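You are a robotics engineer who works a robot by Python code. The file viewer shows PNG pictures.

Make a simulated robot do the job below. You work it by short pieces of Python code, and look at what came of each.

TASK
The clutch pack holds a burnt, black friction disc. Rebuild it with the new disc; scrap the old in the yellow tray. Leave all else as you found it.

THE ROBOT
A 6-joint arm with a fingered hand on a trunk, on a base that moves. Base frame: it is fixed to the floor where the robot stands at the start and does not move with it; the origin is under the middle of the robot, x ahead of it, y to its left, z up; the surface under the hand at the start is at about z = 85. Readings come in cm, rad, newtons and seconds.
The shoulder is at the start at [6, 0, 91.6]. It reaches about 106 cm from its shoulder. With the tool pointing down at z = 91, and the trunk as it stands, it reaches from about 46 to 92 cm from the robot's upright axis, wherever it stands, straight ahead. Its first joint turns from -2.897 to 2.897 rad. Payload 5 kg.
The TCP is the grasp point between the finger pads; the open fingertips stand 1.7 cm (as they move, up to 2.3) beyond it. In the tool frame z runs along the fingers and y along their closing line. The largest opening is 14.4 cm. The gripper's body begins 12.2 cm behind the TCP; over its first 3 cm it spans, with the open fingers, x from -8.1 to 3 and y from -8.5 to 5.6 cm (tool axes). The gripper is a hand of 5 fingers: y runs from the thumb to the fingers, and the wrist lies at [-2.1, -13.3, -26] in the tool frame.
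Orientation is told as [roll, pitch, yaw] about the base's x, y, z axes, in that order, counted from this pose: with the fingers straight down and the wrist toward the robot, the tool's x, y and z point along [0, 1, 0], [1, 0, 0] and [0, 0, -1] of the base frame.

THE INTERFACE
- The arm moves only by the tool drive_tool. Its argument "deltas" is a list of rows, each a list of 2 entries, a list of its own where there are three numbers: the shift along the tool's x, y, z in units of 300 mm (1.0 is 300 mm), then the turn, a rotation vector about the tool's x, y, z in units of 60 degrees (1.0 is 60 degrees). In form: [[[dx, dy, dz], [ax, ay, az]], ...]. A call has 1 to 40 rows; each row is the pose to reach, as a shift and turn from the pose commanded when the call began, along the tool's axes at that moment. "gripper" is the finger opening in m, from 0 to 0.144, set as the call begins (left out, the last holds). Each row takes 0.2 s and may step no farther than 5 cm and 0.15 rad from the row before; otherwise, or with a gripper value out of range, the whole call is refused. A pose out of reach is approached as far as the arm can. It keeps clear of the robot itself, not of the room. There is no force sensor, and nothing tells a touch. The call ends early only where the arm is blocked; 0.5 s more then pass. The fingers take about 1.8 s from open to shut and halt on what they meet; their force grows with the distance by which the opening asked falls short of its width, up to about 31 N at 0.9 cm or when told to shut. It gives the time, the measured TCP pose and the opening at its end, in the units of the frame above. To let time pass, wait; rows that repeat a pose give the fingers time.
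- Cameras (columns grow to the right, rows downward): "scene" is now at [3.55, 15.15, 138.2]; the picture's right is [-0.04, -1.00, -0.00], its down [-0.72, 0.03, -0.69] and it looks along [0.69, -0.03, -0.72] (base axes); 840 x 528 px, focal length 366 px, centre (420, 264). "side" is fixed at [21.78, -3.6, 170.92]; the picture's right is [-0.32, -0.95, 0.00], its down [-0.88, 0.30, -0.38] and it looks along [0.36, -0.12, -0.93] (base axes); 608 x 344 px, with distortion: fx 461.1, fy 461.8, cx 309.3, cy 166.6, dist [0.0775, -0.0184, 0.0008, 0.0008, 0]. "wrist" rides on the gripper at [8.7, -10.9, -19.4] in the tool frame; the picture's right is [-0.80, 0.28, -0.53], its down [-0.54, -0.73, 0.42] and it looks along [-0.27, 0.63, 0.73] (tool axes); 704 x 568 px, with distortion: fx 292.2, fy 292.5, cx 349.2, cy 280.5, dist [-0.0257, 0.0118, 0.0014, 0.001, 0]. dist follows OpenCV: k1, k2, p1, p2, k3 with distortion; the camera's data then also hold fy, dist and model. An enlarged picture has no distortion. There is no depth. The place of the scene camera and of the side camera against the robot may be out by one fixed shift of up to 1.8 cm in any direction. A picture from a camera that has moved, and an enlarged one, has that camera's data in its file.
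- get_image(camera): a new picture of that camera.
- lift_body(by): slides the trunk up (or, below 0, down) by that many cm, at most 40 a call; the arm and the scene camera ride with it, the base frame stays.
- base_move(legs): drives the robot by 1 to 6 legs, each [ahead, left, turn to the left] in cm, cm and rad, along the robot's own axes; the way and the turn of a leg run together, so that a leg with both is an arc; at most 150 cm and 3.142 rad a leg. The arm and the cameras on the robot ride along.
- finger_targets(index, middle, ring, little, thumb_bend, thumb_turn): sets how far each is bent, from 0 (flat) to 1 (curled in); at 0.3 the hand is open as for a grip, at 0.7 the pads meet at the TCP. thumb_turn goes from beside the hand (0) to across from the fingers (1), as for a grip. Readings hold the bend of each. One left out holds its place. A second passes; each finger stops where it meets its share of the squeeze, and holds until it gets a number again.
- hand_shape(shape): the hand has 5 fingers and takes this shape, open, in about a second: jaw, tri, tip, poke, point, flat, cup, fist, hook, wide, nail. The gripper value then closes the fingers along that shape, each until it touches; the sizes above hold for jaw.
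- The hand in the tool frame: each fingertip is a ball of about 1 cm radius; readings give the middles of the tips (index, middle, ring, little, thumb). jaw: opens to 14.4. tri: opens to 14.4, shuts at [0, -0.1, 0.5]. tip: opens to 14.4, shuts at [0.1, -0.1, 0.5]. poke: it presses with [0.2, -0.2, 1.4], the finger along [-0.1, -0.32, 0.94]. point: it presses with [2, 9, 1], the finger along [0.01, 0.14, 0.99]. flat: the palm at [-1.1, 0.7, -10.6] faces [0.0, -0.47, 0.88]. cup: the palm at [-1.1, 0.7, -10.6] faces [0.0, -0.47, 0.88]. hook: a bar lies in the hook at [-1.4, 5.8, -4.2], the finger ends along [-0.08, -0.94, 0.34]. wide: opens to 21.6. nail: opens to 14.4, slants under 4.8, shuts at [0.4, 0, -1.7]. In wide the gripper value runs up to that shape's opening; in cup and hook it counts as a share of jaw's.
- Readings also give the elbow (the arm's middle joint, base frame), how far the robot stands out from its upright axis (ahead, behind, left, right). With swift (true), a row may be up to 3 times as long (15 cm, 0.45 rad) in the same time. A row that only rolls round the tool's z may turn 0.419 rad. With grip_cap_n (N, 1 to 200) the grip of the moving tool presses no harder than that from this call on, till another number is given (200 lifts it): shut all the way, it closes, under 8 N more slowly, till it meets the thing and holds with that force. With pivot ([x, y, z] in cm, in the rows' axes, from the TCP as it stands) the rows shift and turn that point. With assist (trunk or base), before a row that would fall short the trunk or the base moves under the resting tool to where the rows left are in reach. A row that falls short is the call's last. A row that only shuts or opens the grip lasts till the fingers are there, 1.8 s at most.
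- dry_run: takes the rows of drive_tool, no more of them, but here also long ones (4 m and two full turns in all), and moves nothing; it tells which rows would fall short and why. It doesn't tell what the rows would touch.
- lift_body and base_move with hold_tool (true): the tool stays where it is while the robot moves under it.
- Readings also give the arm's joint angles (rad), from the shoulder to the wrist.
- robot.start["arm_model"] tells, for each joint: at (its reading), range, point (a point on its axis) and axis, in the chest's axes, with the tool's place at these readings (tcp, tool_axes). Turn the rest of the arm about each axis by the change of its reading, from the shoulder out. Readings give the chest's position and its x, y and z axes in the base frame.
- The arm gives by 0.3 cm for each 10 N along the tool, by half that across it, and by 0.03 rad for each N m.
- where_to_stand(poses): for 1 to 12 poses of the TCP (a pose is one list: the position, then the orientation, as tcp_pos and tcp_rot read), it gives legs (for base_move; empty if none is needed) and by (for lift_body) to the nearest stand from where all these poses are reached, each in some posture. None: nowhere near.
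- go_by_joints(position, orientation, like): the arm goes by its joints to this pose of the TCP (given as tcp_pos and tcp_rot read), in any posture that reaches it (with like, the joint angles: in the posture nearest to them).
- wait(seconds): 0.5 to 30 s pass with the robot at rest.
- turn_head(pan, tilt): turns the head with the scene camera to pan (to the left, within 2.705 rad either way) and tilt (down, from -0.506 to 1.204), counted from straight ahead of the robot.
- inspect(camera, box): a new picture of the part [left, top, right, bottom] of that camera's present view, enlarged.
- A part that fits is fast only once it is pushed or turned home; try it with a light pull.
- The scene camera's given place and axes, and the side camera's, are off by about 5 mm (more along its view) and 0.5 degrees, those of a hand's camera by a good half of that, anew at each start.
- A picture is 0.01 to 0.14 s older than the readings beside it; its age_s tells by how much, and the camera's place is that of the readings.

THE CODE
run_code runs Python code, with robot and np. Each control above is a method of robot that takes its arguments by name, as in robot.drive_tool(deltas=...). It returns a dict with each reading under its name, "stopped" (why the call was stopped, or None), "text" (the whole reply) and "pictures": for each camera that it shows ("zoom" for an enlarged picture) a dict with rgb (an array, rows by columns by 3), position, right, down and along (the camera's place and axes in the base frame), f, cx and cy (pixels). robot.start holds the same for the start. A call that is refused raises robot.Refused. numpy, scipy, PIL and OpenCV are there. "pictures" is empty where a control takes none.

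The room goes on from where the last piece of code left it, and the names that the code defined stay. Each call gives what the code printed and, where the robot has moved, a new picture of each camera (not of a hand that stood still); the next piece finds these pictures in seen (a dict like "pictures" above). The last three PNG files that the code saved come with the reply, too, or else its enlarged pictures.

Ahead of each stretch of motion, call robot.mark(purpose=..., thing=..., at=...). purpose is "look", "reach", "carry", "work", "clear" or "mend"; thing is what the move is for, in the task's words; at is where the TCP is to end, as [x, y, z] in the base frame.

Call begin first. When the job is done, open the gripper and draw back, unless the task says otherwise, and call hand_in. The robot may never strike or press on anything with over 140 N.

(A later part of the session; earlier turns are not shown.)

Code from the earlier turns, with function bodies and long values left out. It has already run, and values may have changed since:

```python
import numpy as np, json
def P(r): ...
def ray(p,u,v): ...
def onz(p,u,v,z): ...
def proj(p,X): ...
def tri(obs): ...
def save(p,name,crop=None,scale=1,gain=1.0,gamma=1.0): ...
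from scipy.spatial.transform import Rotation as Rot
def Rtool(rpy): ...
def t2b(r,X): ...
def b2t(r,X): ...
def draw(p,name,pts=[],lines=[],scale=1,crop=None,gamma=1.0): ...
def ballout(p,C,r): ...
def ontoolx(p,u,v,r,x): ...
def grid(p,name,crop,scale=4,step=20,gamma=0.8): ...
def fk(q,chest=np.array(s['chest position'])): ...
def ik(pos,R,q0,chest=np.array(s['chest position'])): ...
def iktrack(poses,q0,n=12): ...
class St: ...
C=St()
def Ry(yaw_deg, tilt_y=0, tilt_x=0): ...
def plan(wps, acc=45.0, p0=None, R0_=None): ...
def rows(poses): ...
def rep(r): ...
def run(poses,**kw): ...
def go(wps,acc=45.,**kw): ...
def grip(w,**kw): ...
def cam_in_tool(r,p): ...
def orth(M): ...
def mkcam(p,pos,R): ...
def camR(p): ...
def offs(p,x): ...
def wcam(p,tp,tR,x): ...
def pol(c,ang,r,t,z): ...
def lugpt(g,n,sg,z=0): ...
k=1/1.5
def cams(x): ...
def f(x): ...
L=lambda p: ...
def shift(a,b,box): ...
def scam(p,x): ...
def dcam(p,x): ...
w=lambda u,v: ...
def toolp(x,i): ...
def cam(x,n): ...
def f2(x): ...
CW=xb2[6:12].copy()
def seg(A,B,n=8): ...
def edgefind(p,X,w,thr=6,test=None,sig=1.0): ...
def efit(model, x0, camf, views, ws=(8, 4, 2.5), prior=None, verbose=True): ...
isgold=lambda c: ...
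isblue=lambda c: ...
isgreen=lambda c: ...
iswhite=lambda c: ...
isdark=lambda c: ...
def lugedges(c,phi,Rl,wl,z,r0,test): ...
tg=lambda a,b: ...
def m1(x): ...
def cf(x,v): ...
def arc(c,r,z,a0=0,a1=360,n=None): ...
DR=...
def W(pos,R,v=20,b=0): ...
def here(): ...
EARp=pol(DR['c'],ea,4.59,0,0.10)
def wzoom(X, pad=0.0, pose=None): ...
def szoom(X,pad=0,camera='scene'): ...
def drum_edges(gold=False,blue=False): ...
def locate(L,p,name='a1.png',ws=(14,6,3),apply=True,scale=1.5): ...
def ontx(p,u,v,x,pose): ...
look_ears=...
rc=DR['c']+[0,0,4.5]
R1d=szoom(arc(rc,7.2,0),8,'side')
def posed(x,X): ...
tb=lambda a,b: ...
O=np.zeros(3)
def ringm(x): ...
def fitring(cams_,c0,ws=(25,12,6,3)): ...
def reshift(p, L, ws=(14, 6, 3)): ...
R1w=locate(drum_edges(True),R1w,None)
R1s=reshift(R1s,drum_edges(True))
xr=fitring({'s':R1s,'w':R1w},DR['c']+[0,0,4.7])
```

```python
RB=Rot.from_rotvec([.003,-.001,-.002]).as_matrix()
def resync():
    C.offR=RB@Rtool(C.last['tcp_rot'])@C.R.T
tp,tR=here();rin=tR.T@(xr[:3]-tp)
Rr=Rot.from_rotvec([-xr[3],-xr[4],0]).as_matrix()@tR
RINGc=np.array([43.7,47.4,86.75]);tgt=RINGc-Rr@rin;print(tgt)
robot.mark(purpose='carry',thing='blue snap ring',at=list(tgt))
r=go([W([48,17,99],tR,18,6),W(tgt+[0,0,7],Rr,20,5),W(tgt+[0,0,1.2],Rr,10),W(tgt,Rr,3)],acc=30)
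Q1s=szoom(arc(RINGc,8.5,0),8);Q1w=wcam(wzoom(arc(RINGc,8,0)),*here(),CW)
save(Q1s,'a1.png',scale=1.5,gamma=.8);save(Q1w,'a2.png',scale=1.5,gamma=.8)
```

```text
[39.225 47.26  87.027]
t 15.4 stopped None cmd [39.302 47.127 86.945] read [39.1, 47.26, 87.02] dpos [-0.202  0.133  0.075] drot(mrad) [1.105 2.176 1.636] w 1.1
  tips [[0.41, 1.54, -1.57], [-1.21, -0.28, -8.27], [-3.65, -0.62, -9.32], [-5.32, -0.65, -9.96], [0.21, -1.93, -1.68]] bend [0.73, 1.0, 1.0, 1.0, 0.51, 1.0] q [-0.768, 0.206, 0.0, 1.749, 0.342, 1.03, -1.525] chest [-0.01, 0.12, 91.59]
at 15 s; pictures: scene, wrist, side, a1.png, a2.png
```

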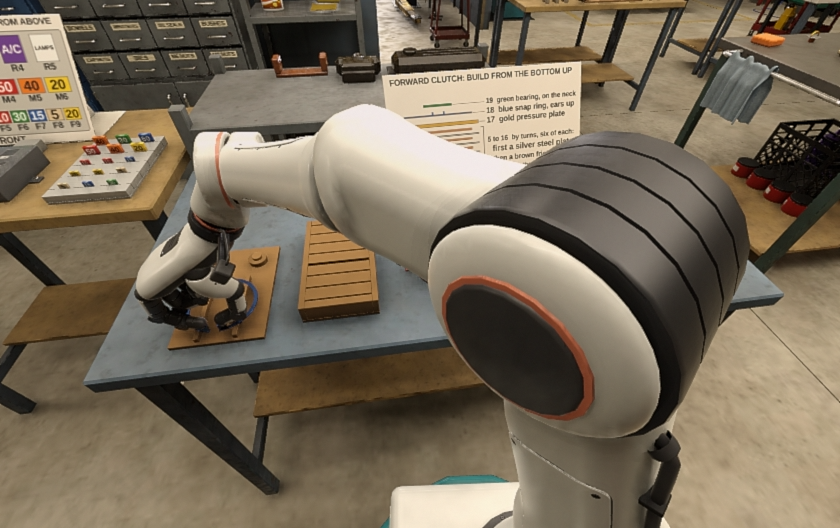

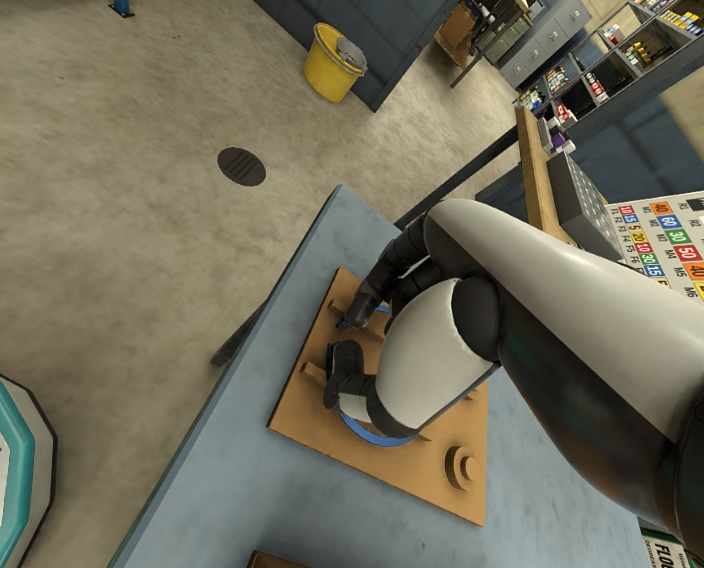

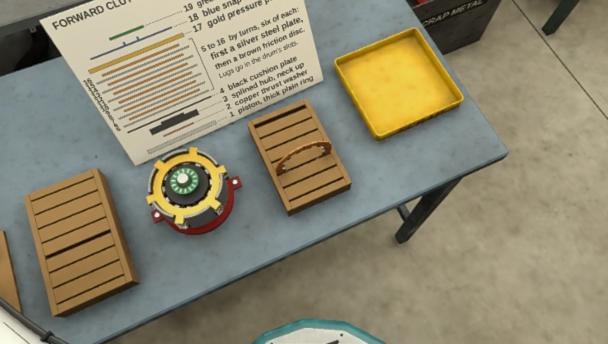

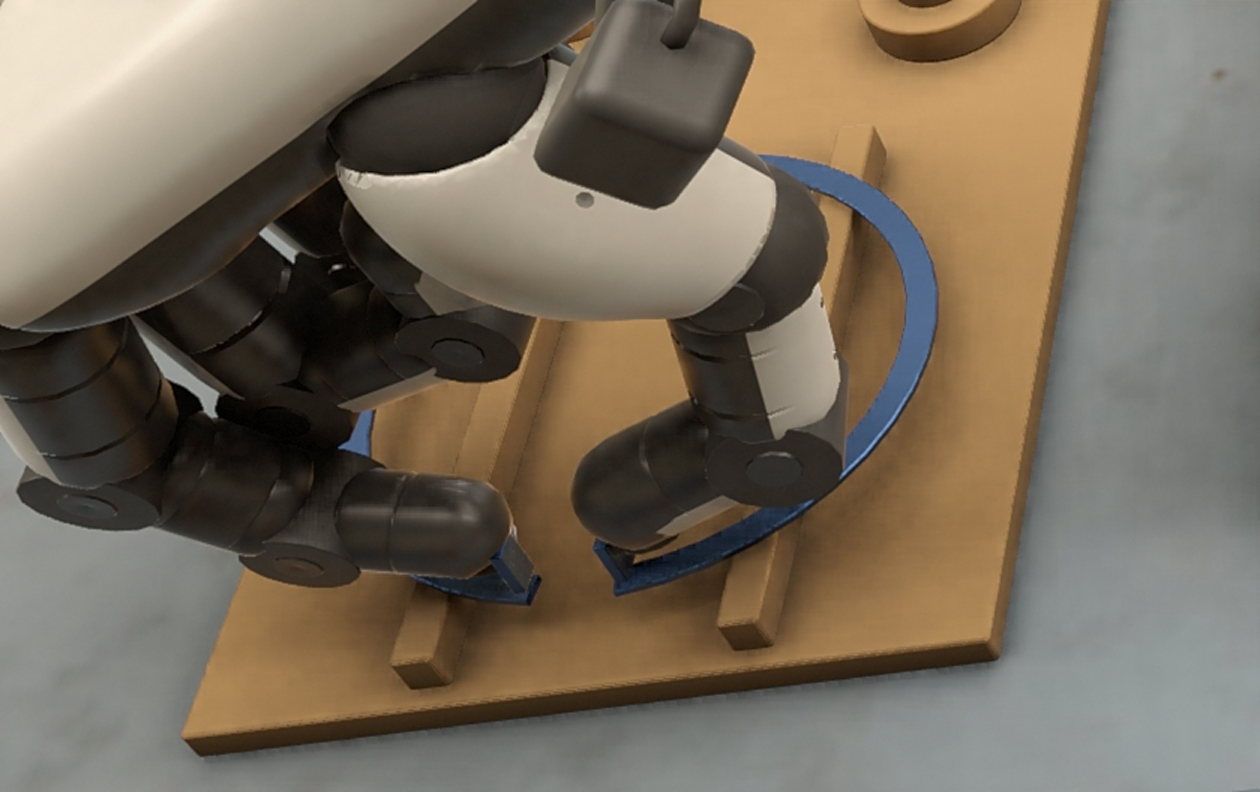

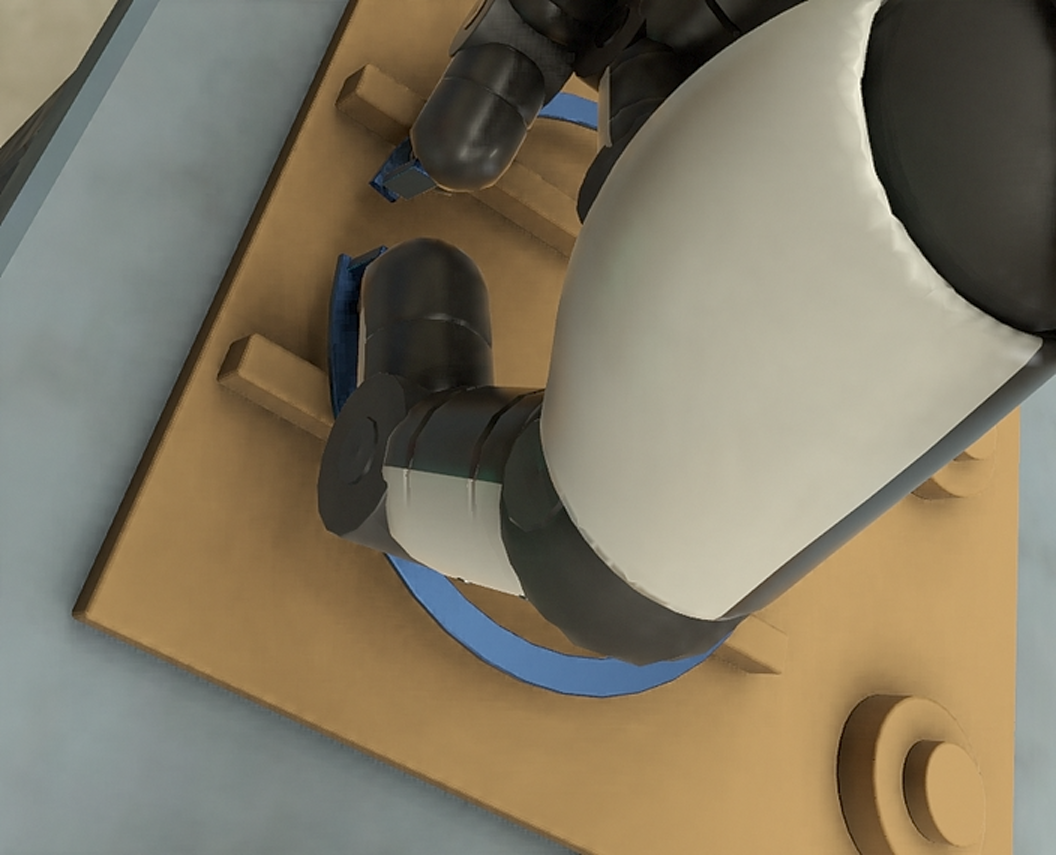

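```python
G0d=szoom(arc(DR['c'],7.6,0),3,'side');save(G0d,'a3.png',scale=2,gamma=.7)
RINGtcp=(C.p.copy(),C.R.copy())
robot.mark(purpose='clear',thing='blue snap ring',at=[41,45,95])
r=grip(3.2)
tp,tR=here()
r=go([W(tp+[0,0,3],tR,12,2),W(tp+[2,-3,9],Ry(96.6),20)])
robot.mark(purpose='reach',thing='gold pressure plate',at=[54.1,7.4,94])
r=robot.hand_shape(shape='wide');rep(r)
r=go([W([50,24,101],Ry(96.6),23,8),W([54.1,7.4,99],Ry(96.6),23)],gripper=0.162)
resync()
p=wzoom(arc(DR['c'],7.6,0));H3w=locate(drum_edges(True),p)
H3s=szoom(np.r_[arc(DR['c'],10,0),arc(DR['c'],10,9)],3);save(H3s,'a2.png',scale=1.5,gamma=.7)
```

```text
t 17.1 stopped None cmd [39.302 47.127 86.945] read [39.11, 47.26, 86.97] dpos [-0.192  0.133  0.025] drot(mrad) [0.341 0.076 0.715] w 3.2
  tips [[0.25, 2.67, -1.49], [-1.27, -0.63, -6.79], [-3.54, -0.98, -7.9], [-5.19, -1.09, -9.01], [0.19, -2.63, -1.69]] bend [0.71, 0.93, 0.95, 0.97, 0.48, 1.0] q [-0.768, 0.206, 0.0, 1.751, 0.342, 1.028, -1.527] chest [-0.01, 0.13, 91.59]
t 18.8 stopped None cmd [41.302 44.127 95.945] read [41.16, 44.29, 96.11] dpos [-0.142  0.163  0.165] drot(mrad) [-2.219 -2.681 -1.03 ] w 3.2
  tips [[0.25, 2.67, -1.49], [-1.27, -0.63, -6.79], [-3.47, -0.99, -7.79], [-5.13, -1.19, -8.81], [0.19, -2.63, -1.69]] bend [0.71, 0.93, 0.95, 0.96, 0.48, 1.0] q [-0.681, 0.143, 0.0, 1.613, 0.244, 1.285, -1.567] chest [-0.0, 0.12, 91.59]
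t 19.7 stopped None cmd [41.302 44.127 95.945] read [41.13, 44.32, 96.08] dpos [-0.172  0.193  0.135] drot(mrad) [-1.224 -2.566 -0.032] w 20.55
  tips [[0.86, 11.24, -2.21], [-1.67, 11.42, -2.21], [-4.27, 10.85, -2.14], [-6.7, 10.43, -4.54], [-0.12, -11.86, -2.02]] bend [0.17, 0.17, 0.18, 0.07, 0.0, 1.0] q [-0.681, 0.145, 0.0, 1.611, 0.244, 1.286, -1.569] chest [-0.01, 0.12, 91.59]
t 22.7 stopped None cmd [54.177  7.267 98.918] read [54.11, 7.65, 98.87] dpos [-0.067  0.383 -0.048] drot(mrad) [ 1.293  1.753 -2.058] w 16.21
  tips [[0.87, 9.03, -0.08], [-1.58, 9.09, 0.13], [-3.9, 9.2, -0.5], [-6.16, 8.77, -3.09], [-0.05, -9.09, -0.21]] bend [0.28, 0.27, 0.26, 0.23, 0.14, 0.97] q [0.103, 0.199, 0.0, 1.478, -0.026, 1.977, -2.457] chest [0.01, 0.08, 91.52]
n 325 med 0.34 inl 0.91
tool correction [ 0.13   0.143 -0.162] [ 3.164 -0.483  1.592]
off [ 0.053  0.276 -0.08 ] offR [ 7.461  0.282 -2.461]
at 23 s; pictures: scene, wrist, side, a3.png, a1.png, a2.png
```

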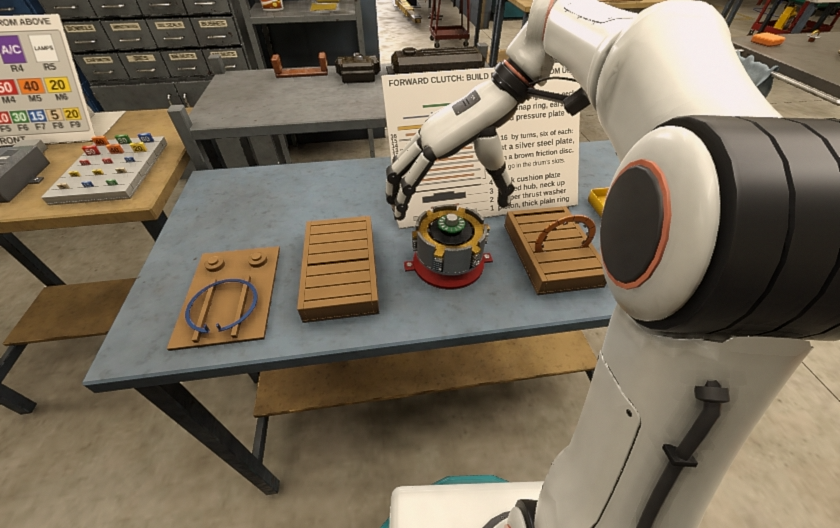

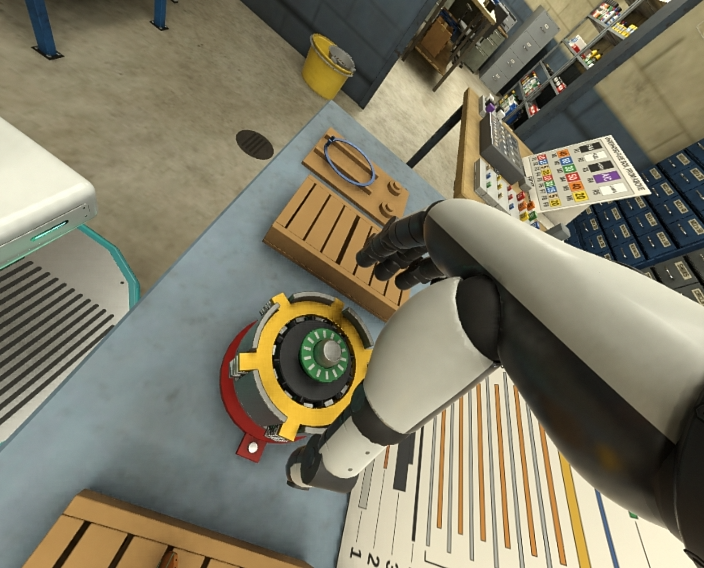

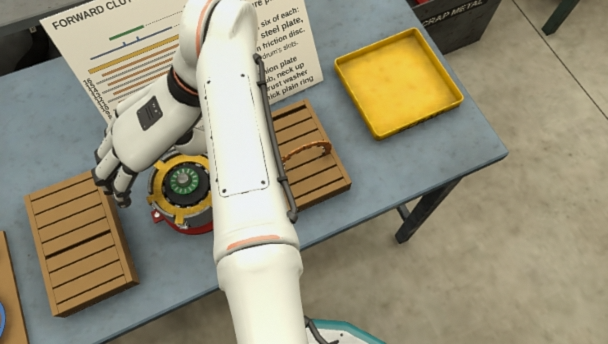

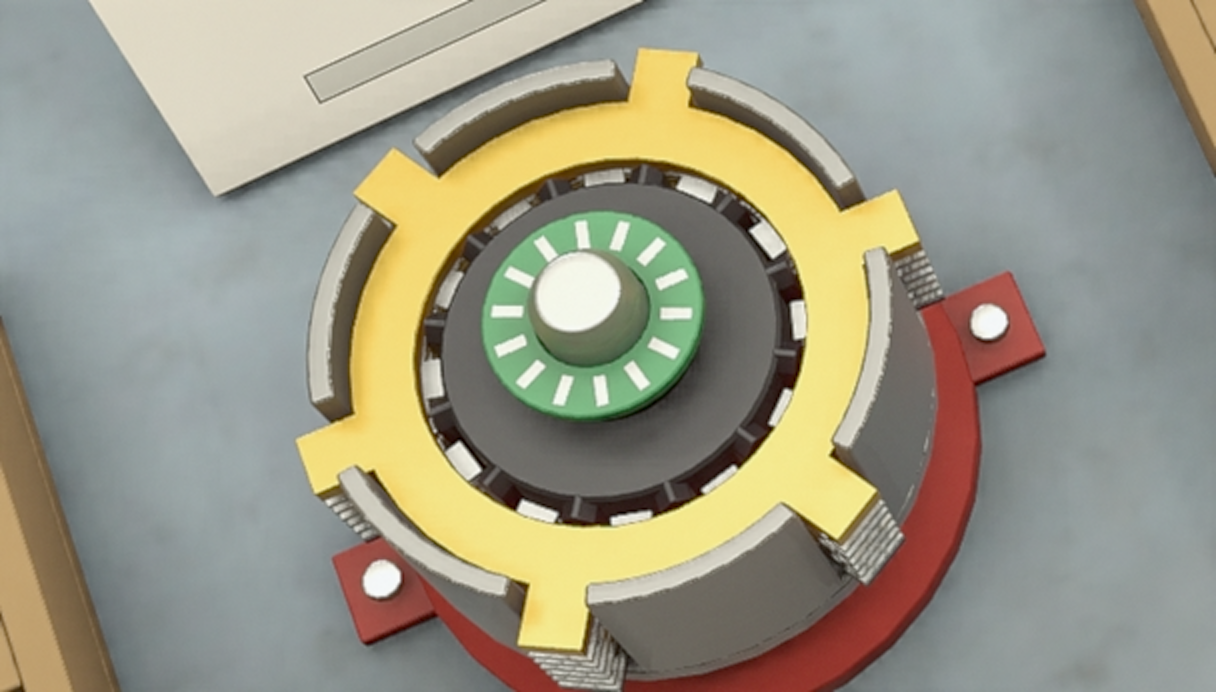

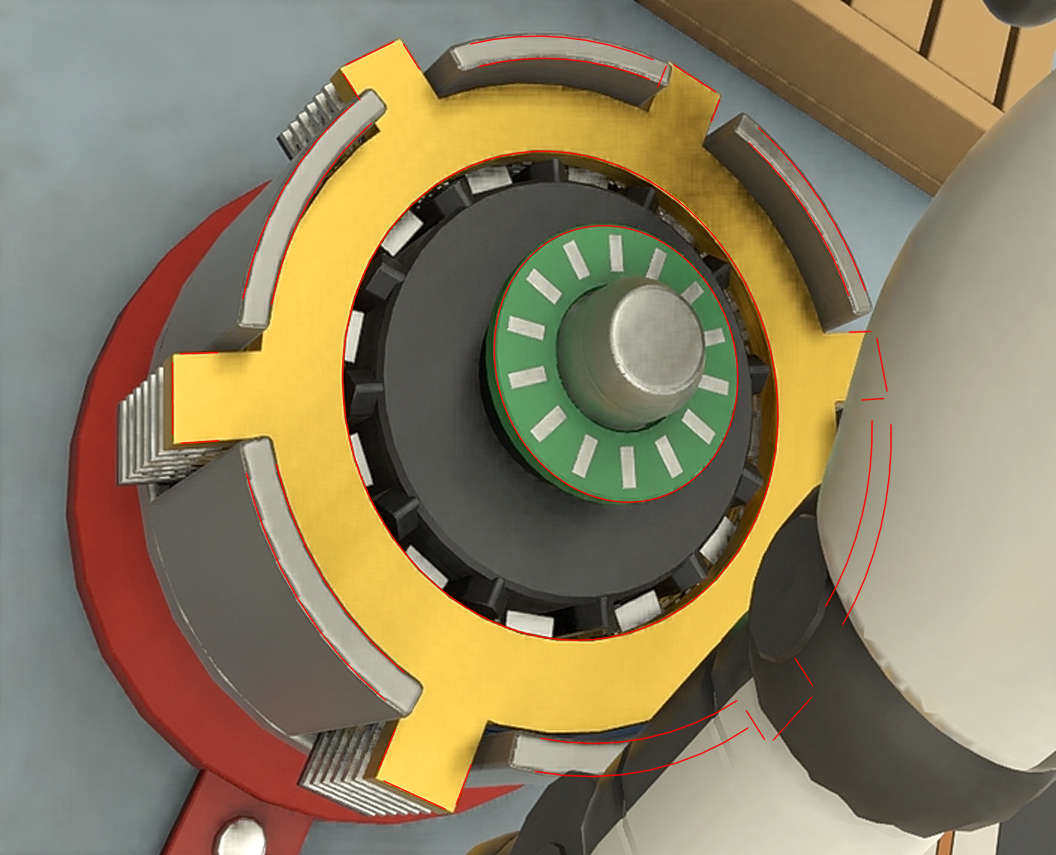

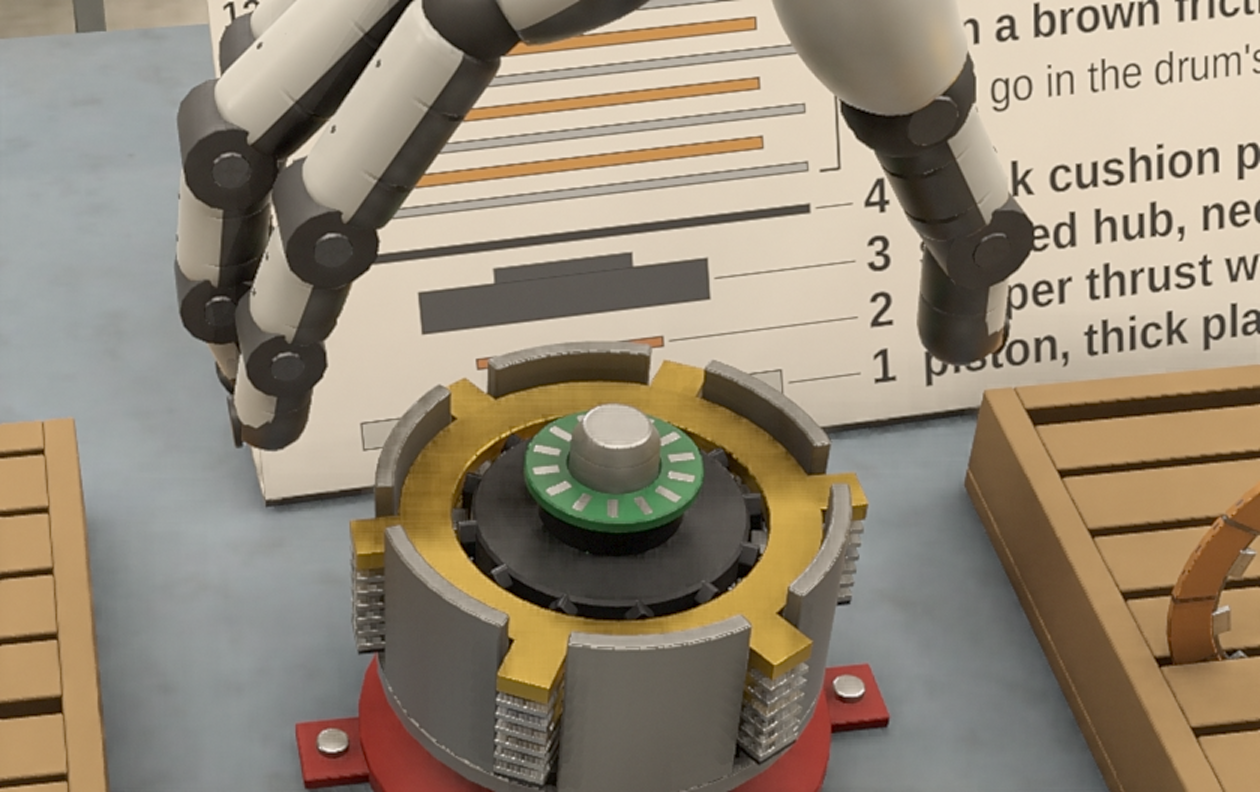

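```python
pp=reshift(H3s,drum_edges(True));ps=here()
for nm,u,v,x in [('idx DIP',287,368,1.95),('idx PIP',331,250,2.1),('mid DIP',217,312,-.5),('mid PIP',229,170,-.35),('th IP',993,245,1.2),('th MCP',932,122,1.2)]: print(nm,ontx(pp,u*k,v*k,x,ps))
def lugpose(c,phi_deg,ztop,h):
    R=Ry(phi_deg+.6,0,-.8);Rf=Ry(phi_deg+.6)
    return np.array([c[0],c[1],ztop+h])-Rf@np.array([-.28,.09,0]),R
GOLDc=DR['c']+[-.027,.003,0];PHI=np.degrees(DR['phi'])
tgt,Rg_=lugpose(GOLDc,PHI,93.44,.35)
r=go([W(tgt,Rg_,12)],acc=30)
resync();H4w=locate(drum_edges(True),wzoom(arc(DR['c'],9.2,0)));print('true',here()[0],'want',tgt)
H4s=szoom(np.r_[arc(DR['c'],10,-1),arc(DR['c'],10,3)],3);save(H4s,'a2.png',scale=1.5,gamma=.7)
```

```text
n 284 med 0.43 inl 0.93
shift [ 2.122 -0.703]
idx DIP [ 1.95   8.773 -2.08 ]
idx PIP [ 2.1    7.645 -5.483]
mid DIP [-0.5   10.248 -2.122]
mid PIP [-0.35   9.751 -6.266]
th IP [ 1.2   -8.971 -3.373]
th MCP [ 1.2   -6.814 -7.047]
t 24.0 stopped None cmd [54.104  7.062 93.87 ] read [53.93, 7.29, 93.82] dpos [-0.174  0.228 -0.05 ] drot(mrad) [3.269 1.771 4.085] w 16.21
  tips [[0.87, 9.03, -0.08], [-1.58, 9.09, 0.13], [-3.9, 9.2, -0.5], [-6.16, 8.77, -3.09], [-0.05, -9.09, -0.21]] bend [0.28, 0.27, 0.26, 0.23, 0.14, 0.97] q [0.115, 0.213, 0.0, 1.588, 0.04, 1.862, -2.498] chest [0.01, 0.07, 91.52]
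n 181 med 0.31 inl 0.94
tool correction [-0.126 -0.142  0.078] [ 1.008 -5.892 -0.479]
off [-0.073  0.134 -0.002] offR [ 7.271 -5.133  1.629]
true [54.031  7.196 93.868] want [54.157  7.338 93.79 ]
at 24 s; pictures: scene, wrist, side, a1.png, a2.png
```

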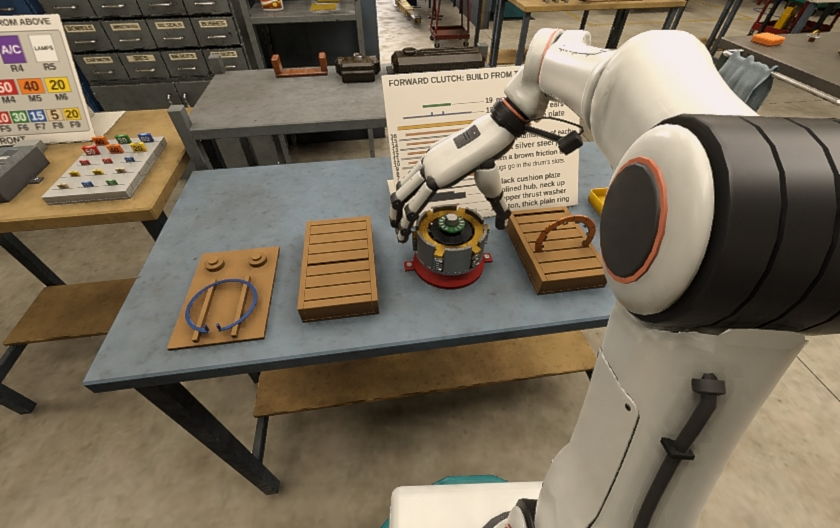

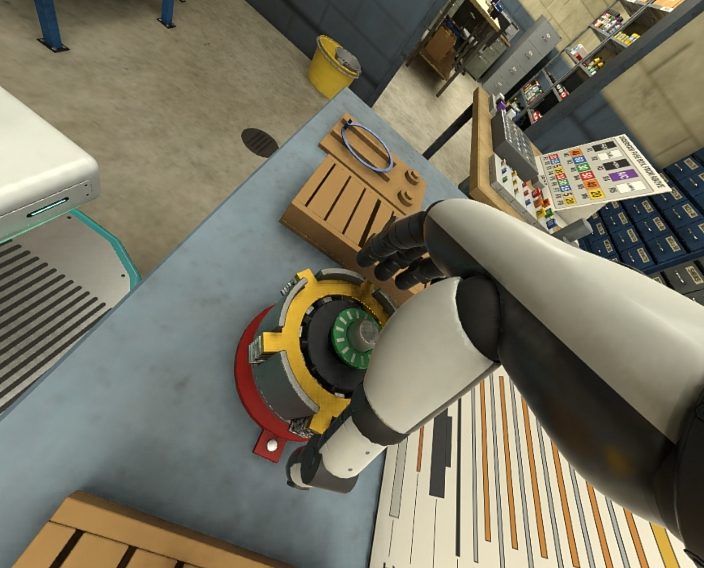

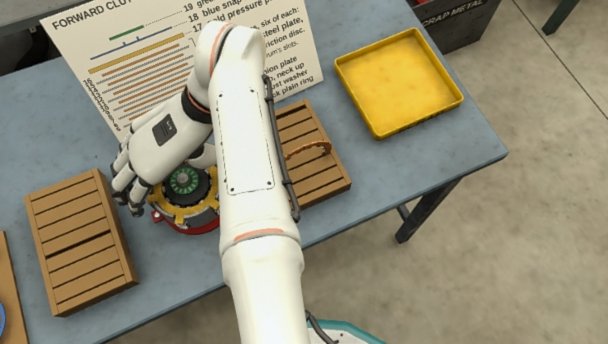

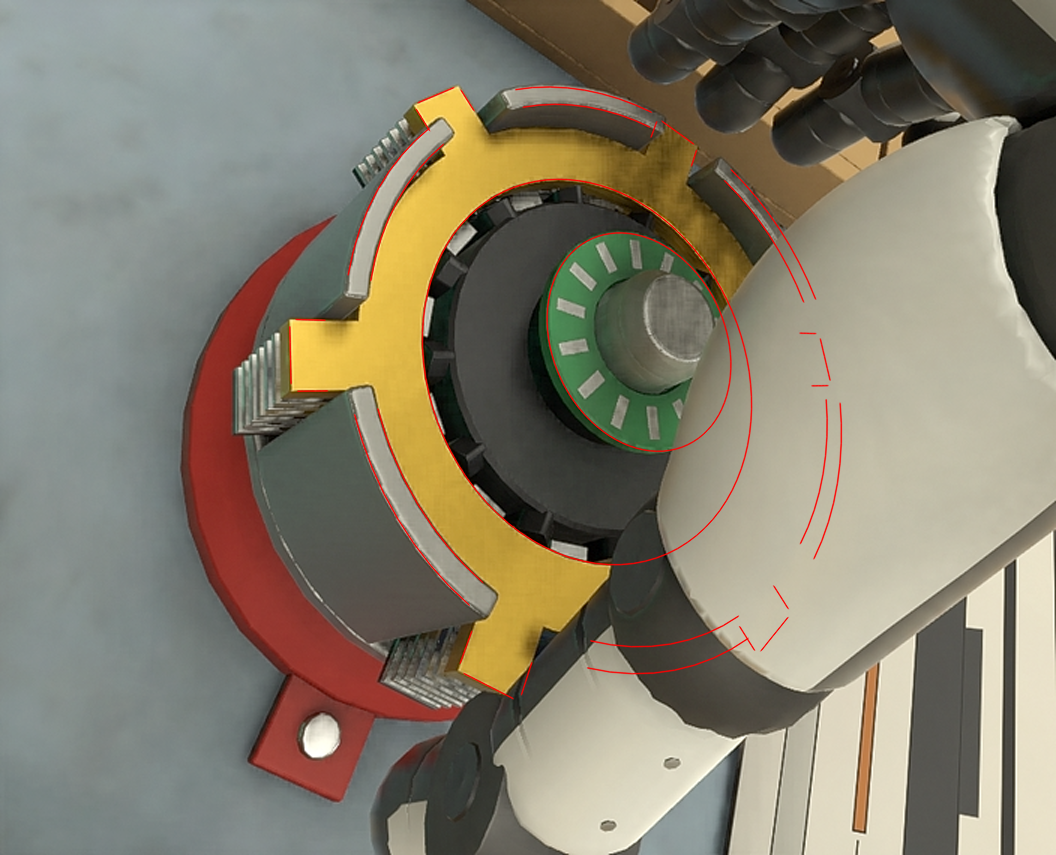

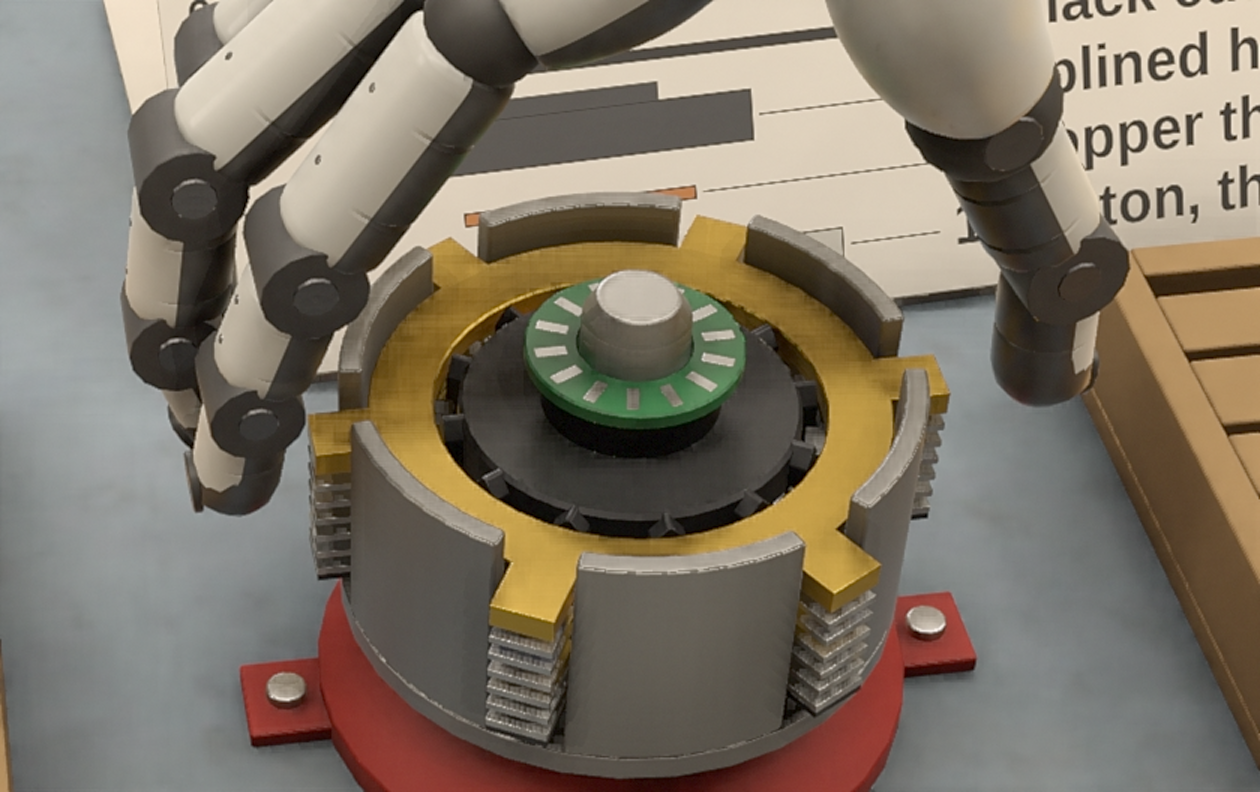

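```python
def cmdpose(pos,R): w_=W(pos,R);return (w_[0],w_[1])
C.offR=RB@Rtool(C.last['tcp_rot'])@C.R.T
cp=cmdpose(tgt,Rg_)
r=run([cp]*5,gripper=0.132,grip_cap_n=16)
def look_grip(c):
    a=wcam(wzoom(arc(c,9.2,0)),*here(),CW);b=szoom(np.r_[arc(c,10,-1),arc(c,10,3)],3)
    save(a,'a1.png',scale=1.5,gamma=.7);save(b,'a2.png',scale=1.5,gamma=.7);return a,b
H5w,H5s=look_grip(DR['c'])
```

```text
t 25.5 stopped None cmd [54.23   7.204 93.792] read [54.05, 7.25, 93.96] dpos [-0.18   0.046  0.168] drot(mrad) [-7.457 -1.986  3.614] w 13.57
  tips [[1.08, 7.5, 0.7], [-1.71, 7.78, 0.47], [-3.91, 7.28, 0.05], [-5.99, 7.15, -2.17], [-0.02, -7.76, 0.43]] bend [0.33, 0.32, 0.35, 0.36, 0.1, 0.97] q [0.11, 0.211, 0.0, 1.587, 0.038, 1.854, -2.482] chest [-0.01, 0.06, 91.52]
at 25 s; pictures: scene, wrist, side, a1.png, a2.png
```

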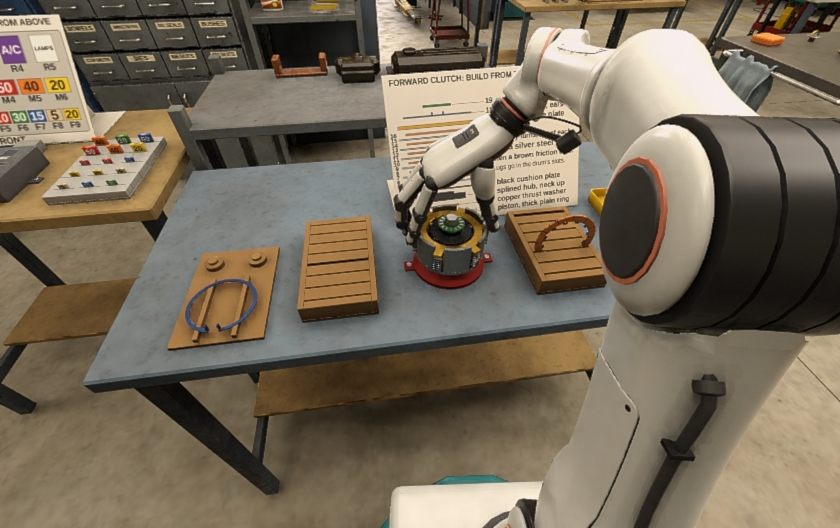

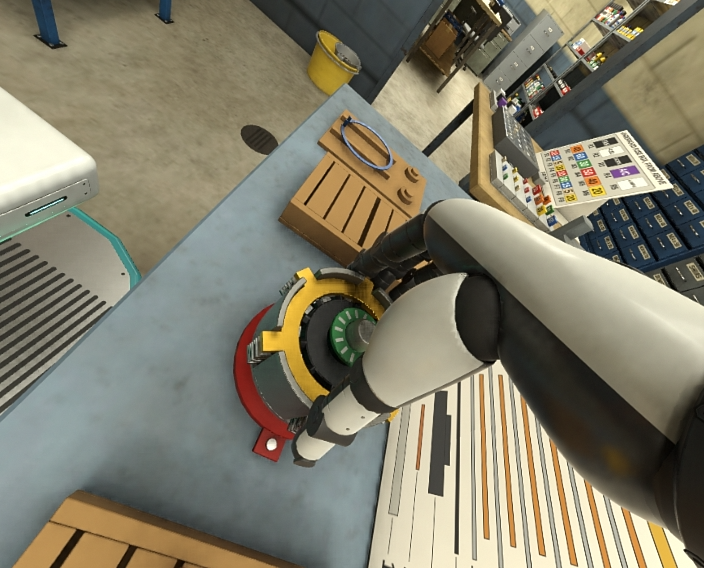

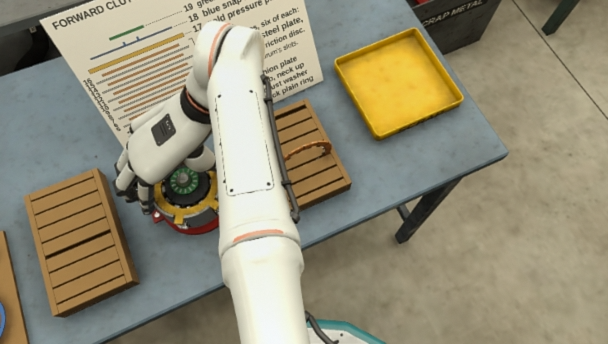

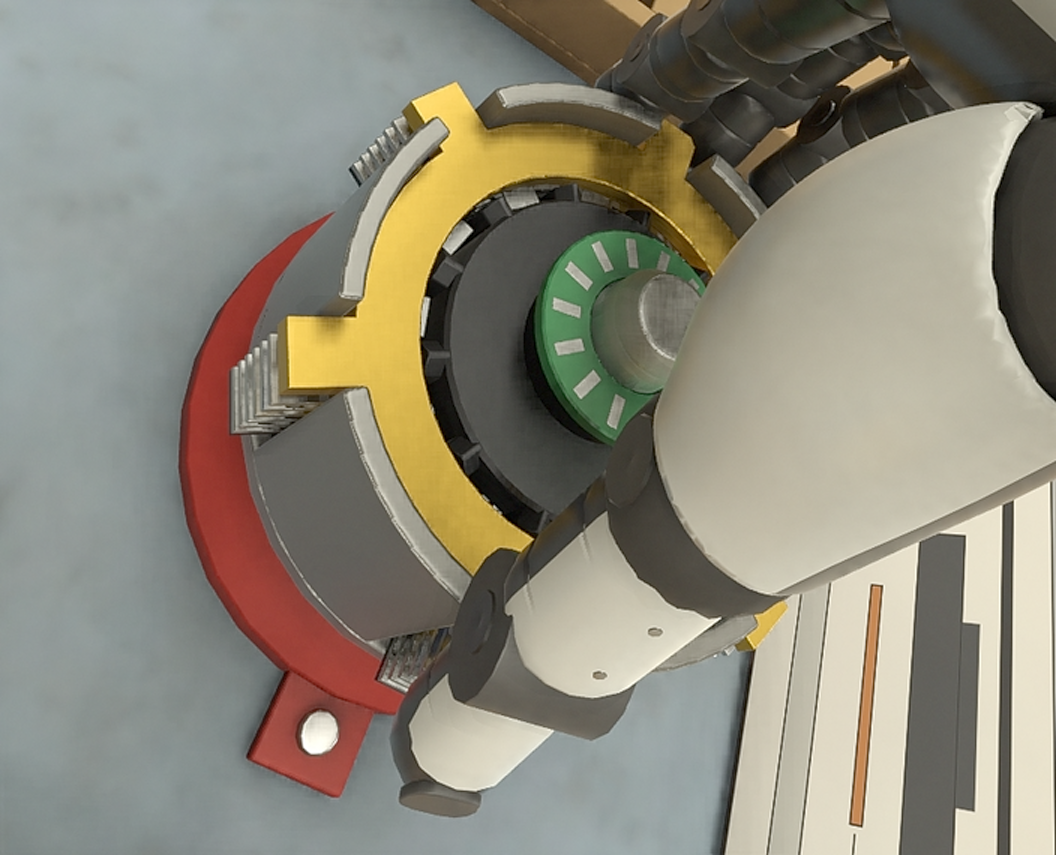

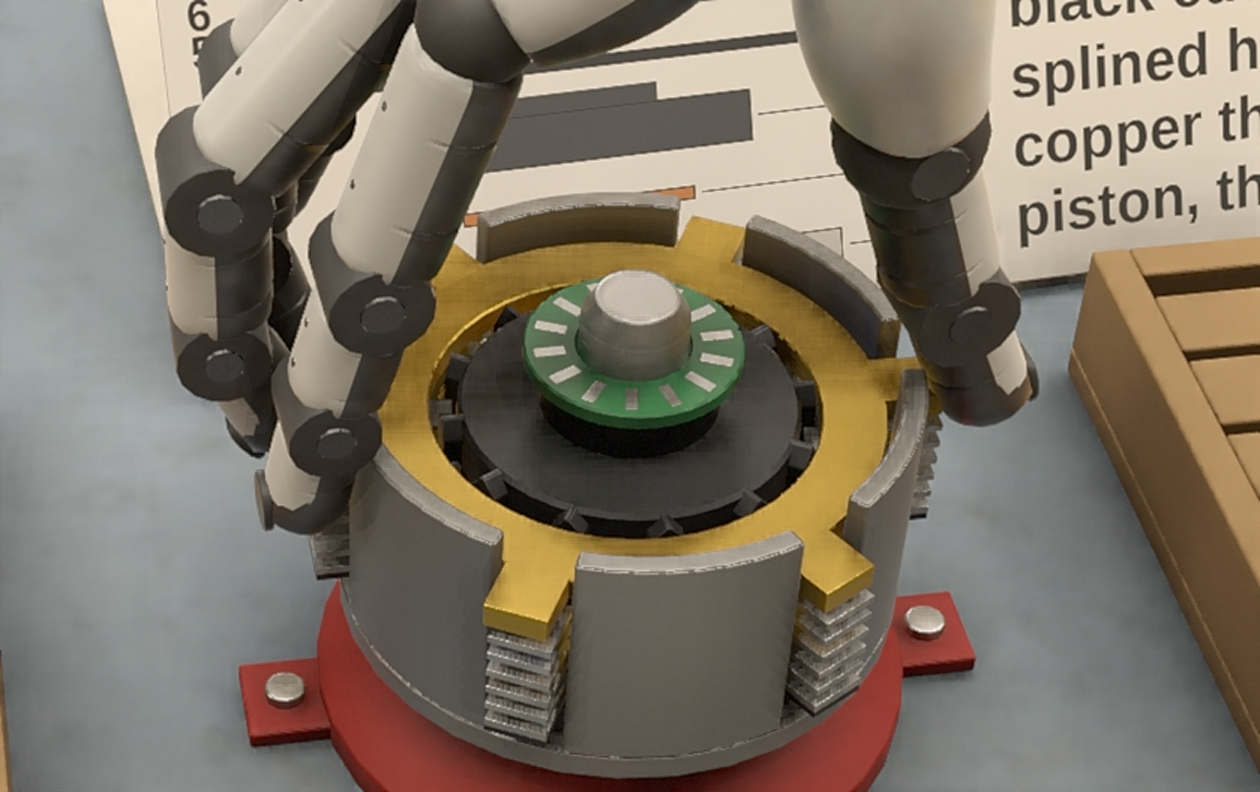

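```python
robot.mark(purpose='carry',thing='gold pressure plate',at=[53.2,28.3,89.9])
ty=Rg_[:,1]*[1,1,0]
r=go([W(tgt-.3*ty+[0,0,.3],Rg_,3,.2),W(tgt-.3*ty+[0,0,5.0],Rg_,6)],acc=25)
resync()
pw=locate(drum_edges(),wzoom(np.r_[arc(DR['c'],7.8,0),arc(DR['c'],7.8,5)]),None)
psn=reshift(szoom(np.r_[arc(DR['c'],9,-1),arc(DR['c'],9,6)],3),drum_edges())
def posed6(x,X): return x[:3]+X@(Rot.from_rotvec([x[3],x[4],0])*Rot.from_rotvec([0,0,x[5]])).as_matrix().T
def goldm(x):
    L=lugedges(O,0,DR['Rl'],DR['wl'],0,6.0,tg)+[('gi',arc(O,DR['Rgi'],0),tg)]
    for i in range(6): L.append(('go',arc(O,x[6],0,60*i+10,60*i+50),tg))
    return [(n,posed6(x,X),t) for n,X,t in L]
def fitobj(model,cams_,x0,sig,ws=(20,10,5,3),out=True):
    vs=list(cams_);x0=np.array(x0,float)
    x=efit(model,x0,lambda x,v:cams_[v],vs,ws=ws,prior=lambda x:(x-x0)/sig)
    if out:
        for i,v in enumerate(vs): draw(cams_[v],'a%d.png'%(i+1),lines=[(X,(255,0,0)) for _,X,_ in model(x)],scale=1.5,gamma=.8)
    return x
def inhand(x):
    tp,tR=here();R=(Rot.from_rotvec([x[3],x[4],0])*Rot.from_rotvec([0,0,x[5]])).as_matrix()
    print('obj',x[:3],'tilt',np.degrees(x[3:5]),'yaw',np.degrees(x[5]),'in tool',tR.T@(x[:3]-tp));return tR.T@(x[:3]-tp),tR.T@R
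xg=fitobj(goldm,{'w':pw,'s':psn},np.r_[GOLDc+[0,0,4.9],0,0,DR['phi'],5.7],np.array([.5,.5,.5,.05,.05,.05,.1]));print(xg);IH=inhand(xg)
```

```text
t 27.1 stopped None cmd [54.267  6.907 98.792] read [54.21, 7.0, 98.79] dpos [-0.057  0.093 -0.002] drot(mrad) [0.353 0.014 1.617] w 13.34
  tips [[0.85, 7.56, 0.47], [-1.64, 7.59, 0.62], [-3.86, 7.79, 0.01], [-6.04, 7.66, -2.39], [-0.02, -7.76, 0.43]] bend [0.34, 0.33, 0.33, 0.34, 0.32, 0.98] q [0.119, 0.208, 0.0, 1.473, -0.026, 1.995, -2.491] chest [0.01, 0.07, 91.52]
n 150 med 0.27 inl 0.95
tool correction [ 0.133 -0.055  0.087] [-3.434 -2.549  0.056]
off [0.06  0.08  0.085] offR [-0.081 -3.538 -0.32 ]
n 136 med 0.37 inl 0.98
shift [ 2.22  -0.999]
n 30 med 0.52 inl 0.87
[54.458  7.441 98.136  0.032  0.036  1.715  6.234]
obj [54.458  7.441 98.136] tilt [1.842 2.086] yaw 98.27473865787141 in tool [-0.183  0.43   0.744]
at 27 s; pictures: scene, wrist, side, a1.png, a2.png
```

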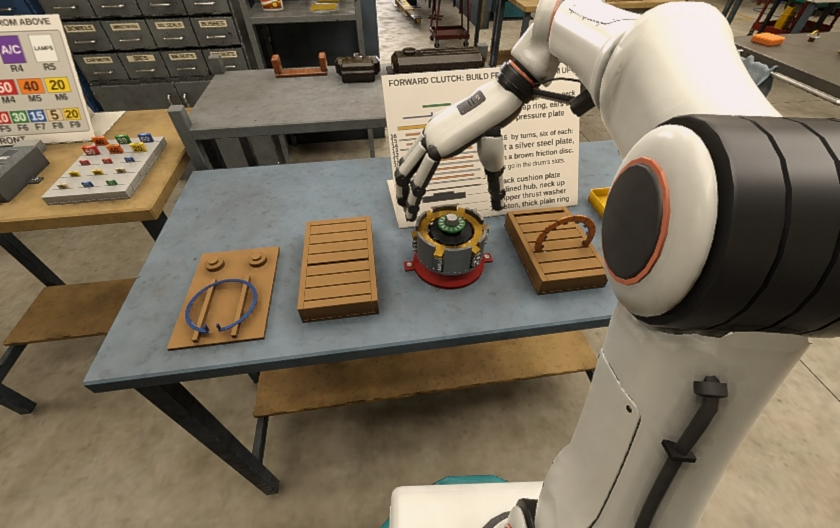

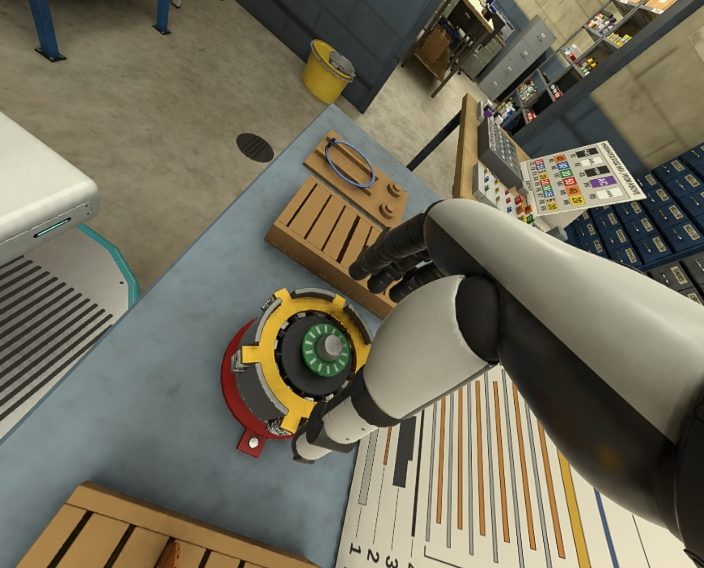

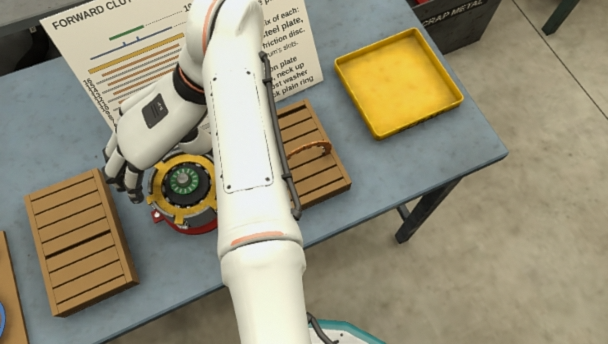

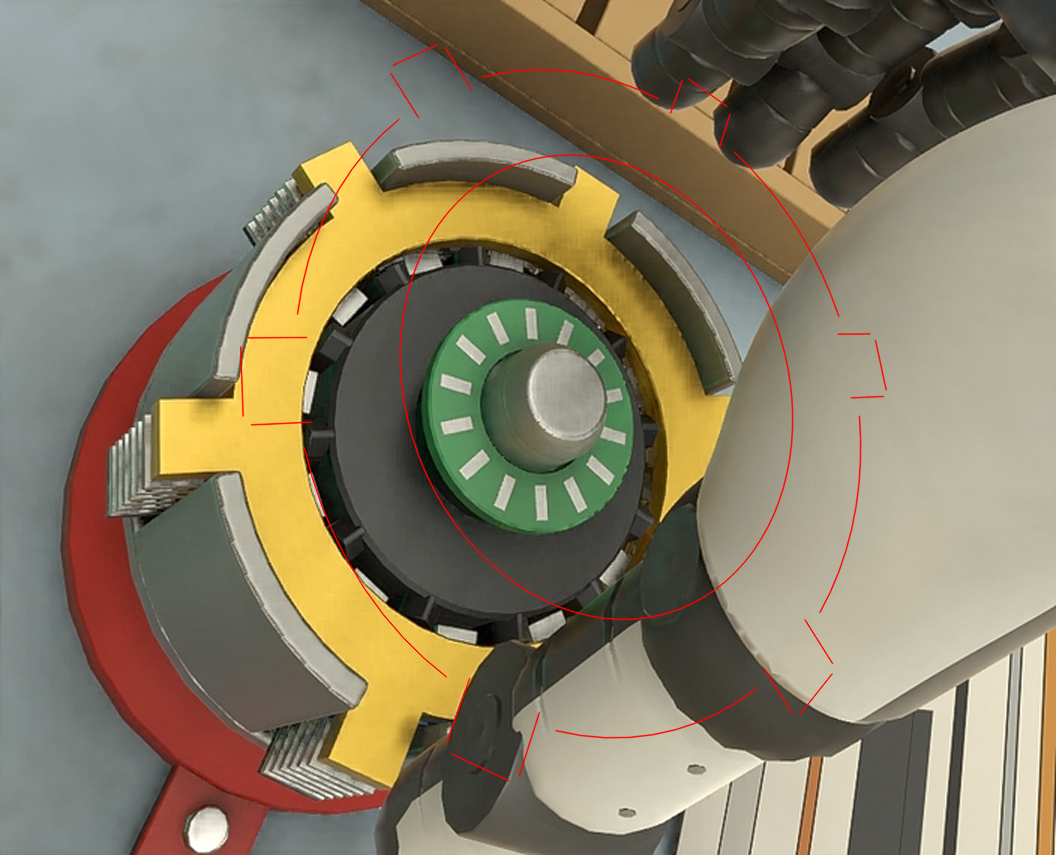

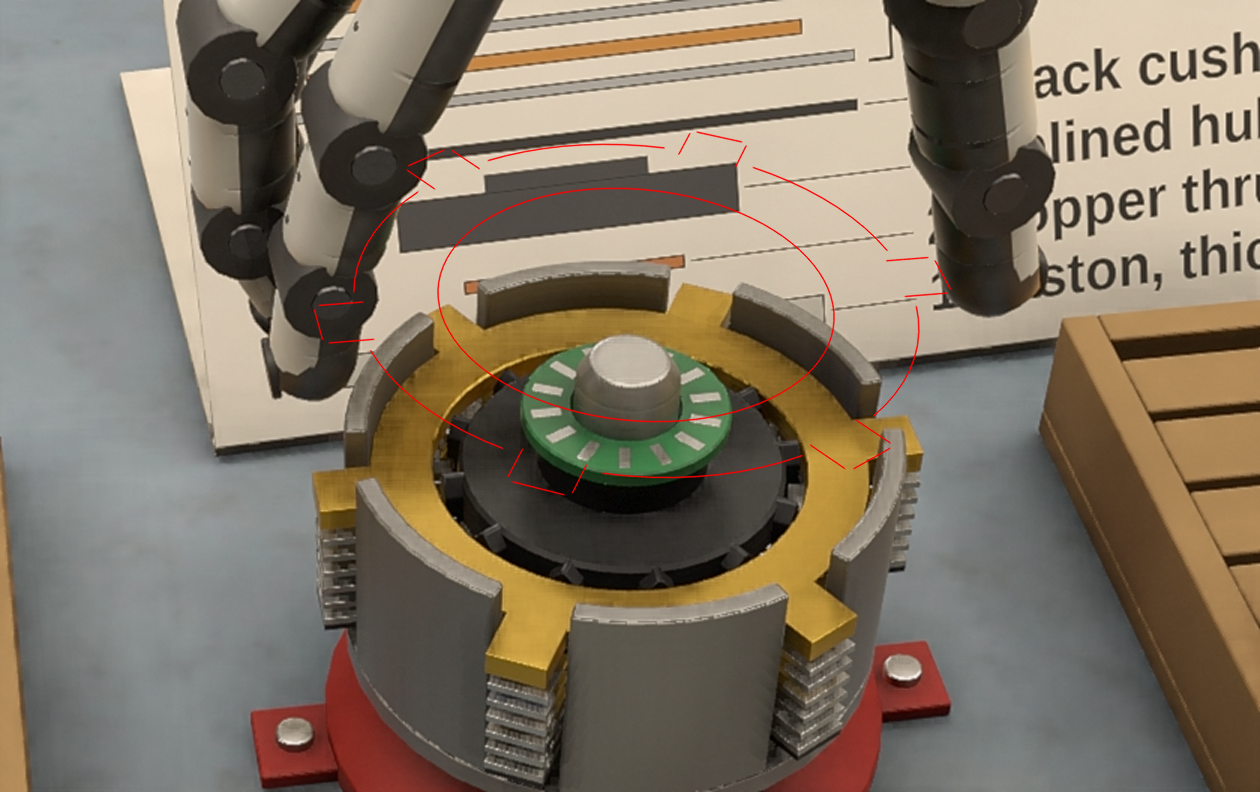

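```python
robot.mark(purpose='mend',thing='gold pressure plate',at=[53.6,7.3,93.8])
r=robot.finger_targets(index=0.18,middle=0.26,ring=0.18,little=0.18,thumb_bend=0.2);rep(r)
resync()
pw=locate(drum_edges(),wzoom(arc(DR['c'],7.8,0)),None)
psn=reshift(szoom(np.r_[arc(DR['c'],12,-1),arc(DR['c'],12,8)],3),drum_edges())
xg=fitobj(goldm,{'w':pw,'s':psn},np.r_[GOLDc,0,0,DR['phi'],5.7],np.array([.3,.3,.1,.01,.01,.05,.1]));print(xg,np.degrees(xg[5]))
```

```text
t 28.3 stopped None cmd [54.267  6.907 98.792] read [54.21, 7.03, 98.76] dpos [-0.057  0.123 -0.032] drot(mrad) [0.103 1.999 1.633] w 18.22
  tips [[1.1, 10.28, -0.61], [-1.63, 9.29, 0.41], [-4.12, 10.23, -0.8], [-6.62, 8.81, -3.12], [-0.21, -9.35, -0.1]] bend [0.2, 0.26, 0.2, 0.21, 0.25, 0.98] q [0.119, 0.208, 0.0, 1.473, -0.026, 1.995, -2.489] chest [0.01, 0.08, 91.52]
n 148 med 0.21 inl 0.91
tool correction [ 0.011  0.045 -0.045] [-3.699 -1.991  0.179]
off [0.071 0.125 0.04 ] offR [-0.594 -0.995 -0.184]
n 121 med 0.34 inl 1.0
shift [ 1.852 -0.959]
n 346 med 0.42 inl 0.93
[54.44   7.513 93.402 -0.     0.001  1.687  5.769] 96.67599359553803
at 28 s; pictures: scene, wrist, side, a1.png, a2.png
```

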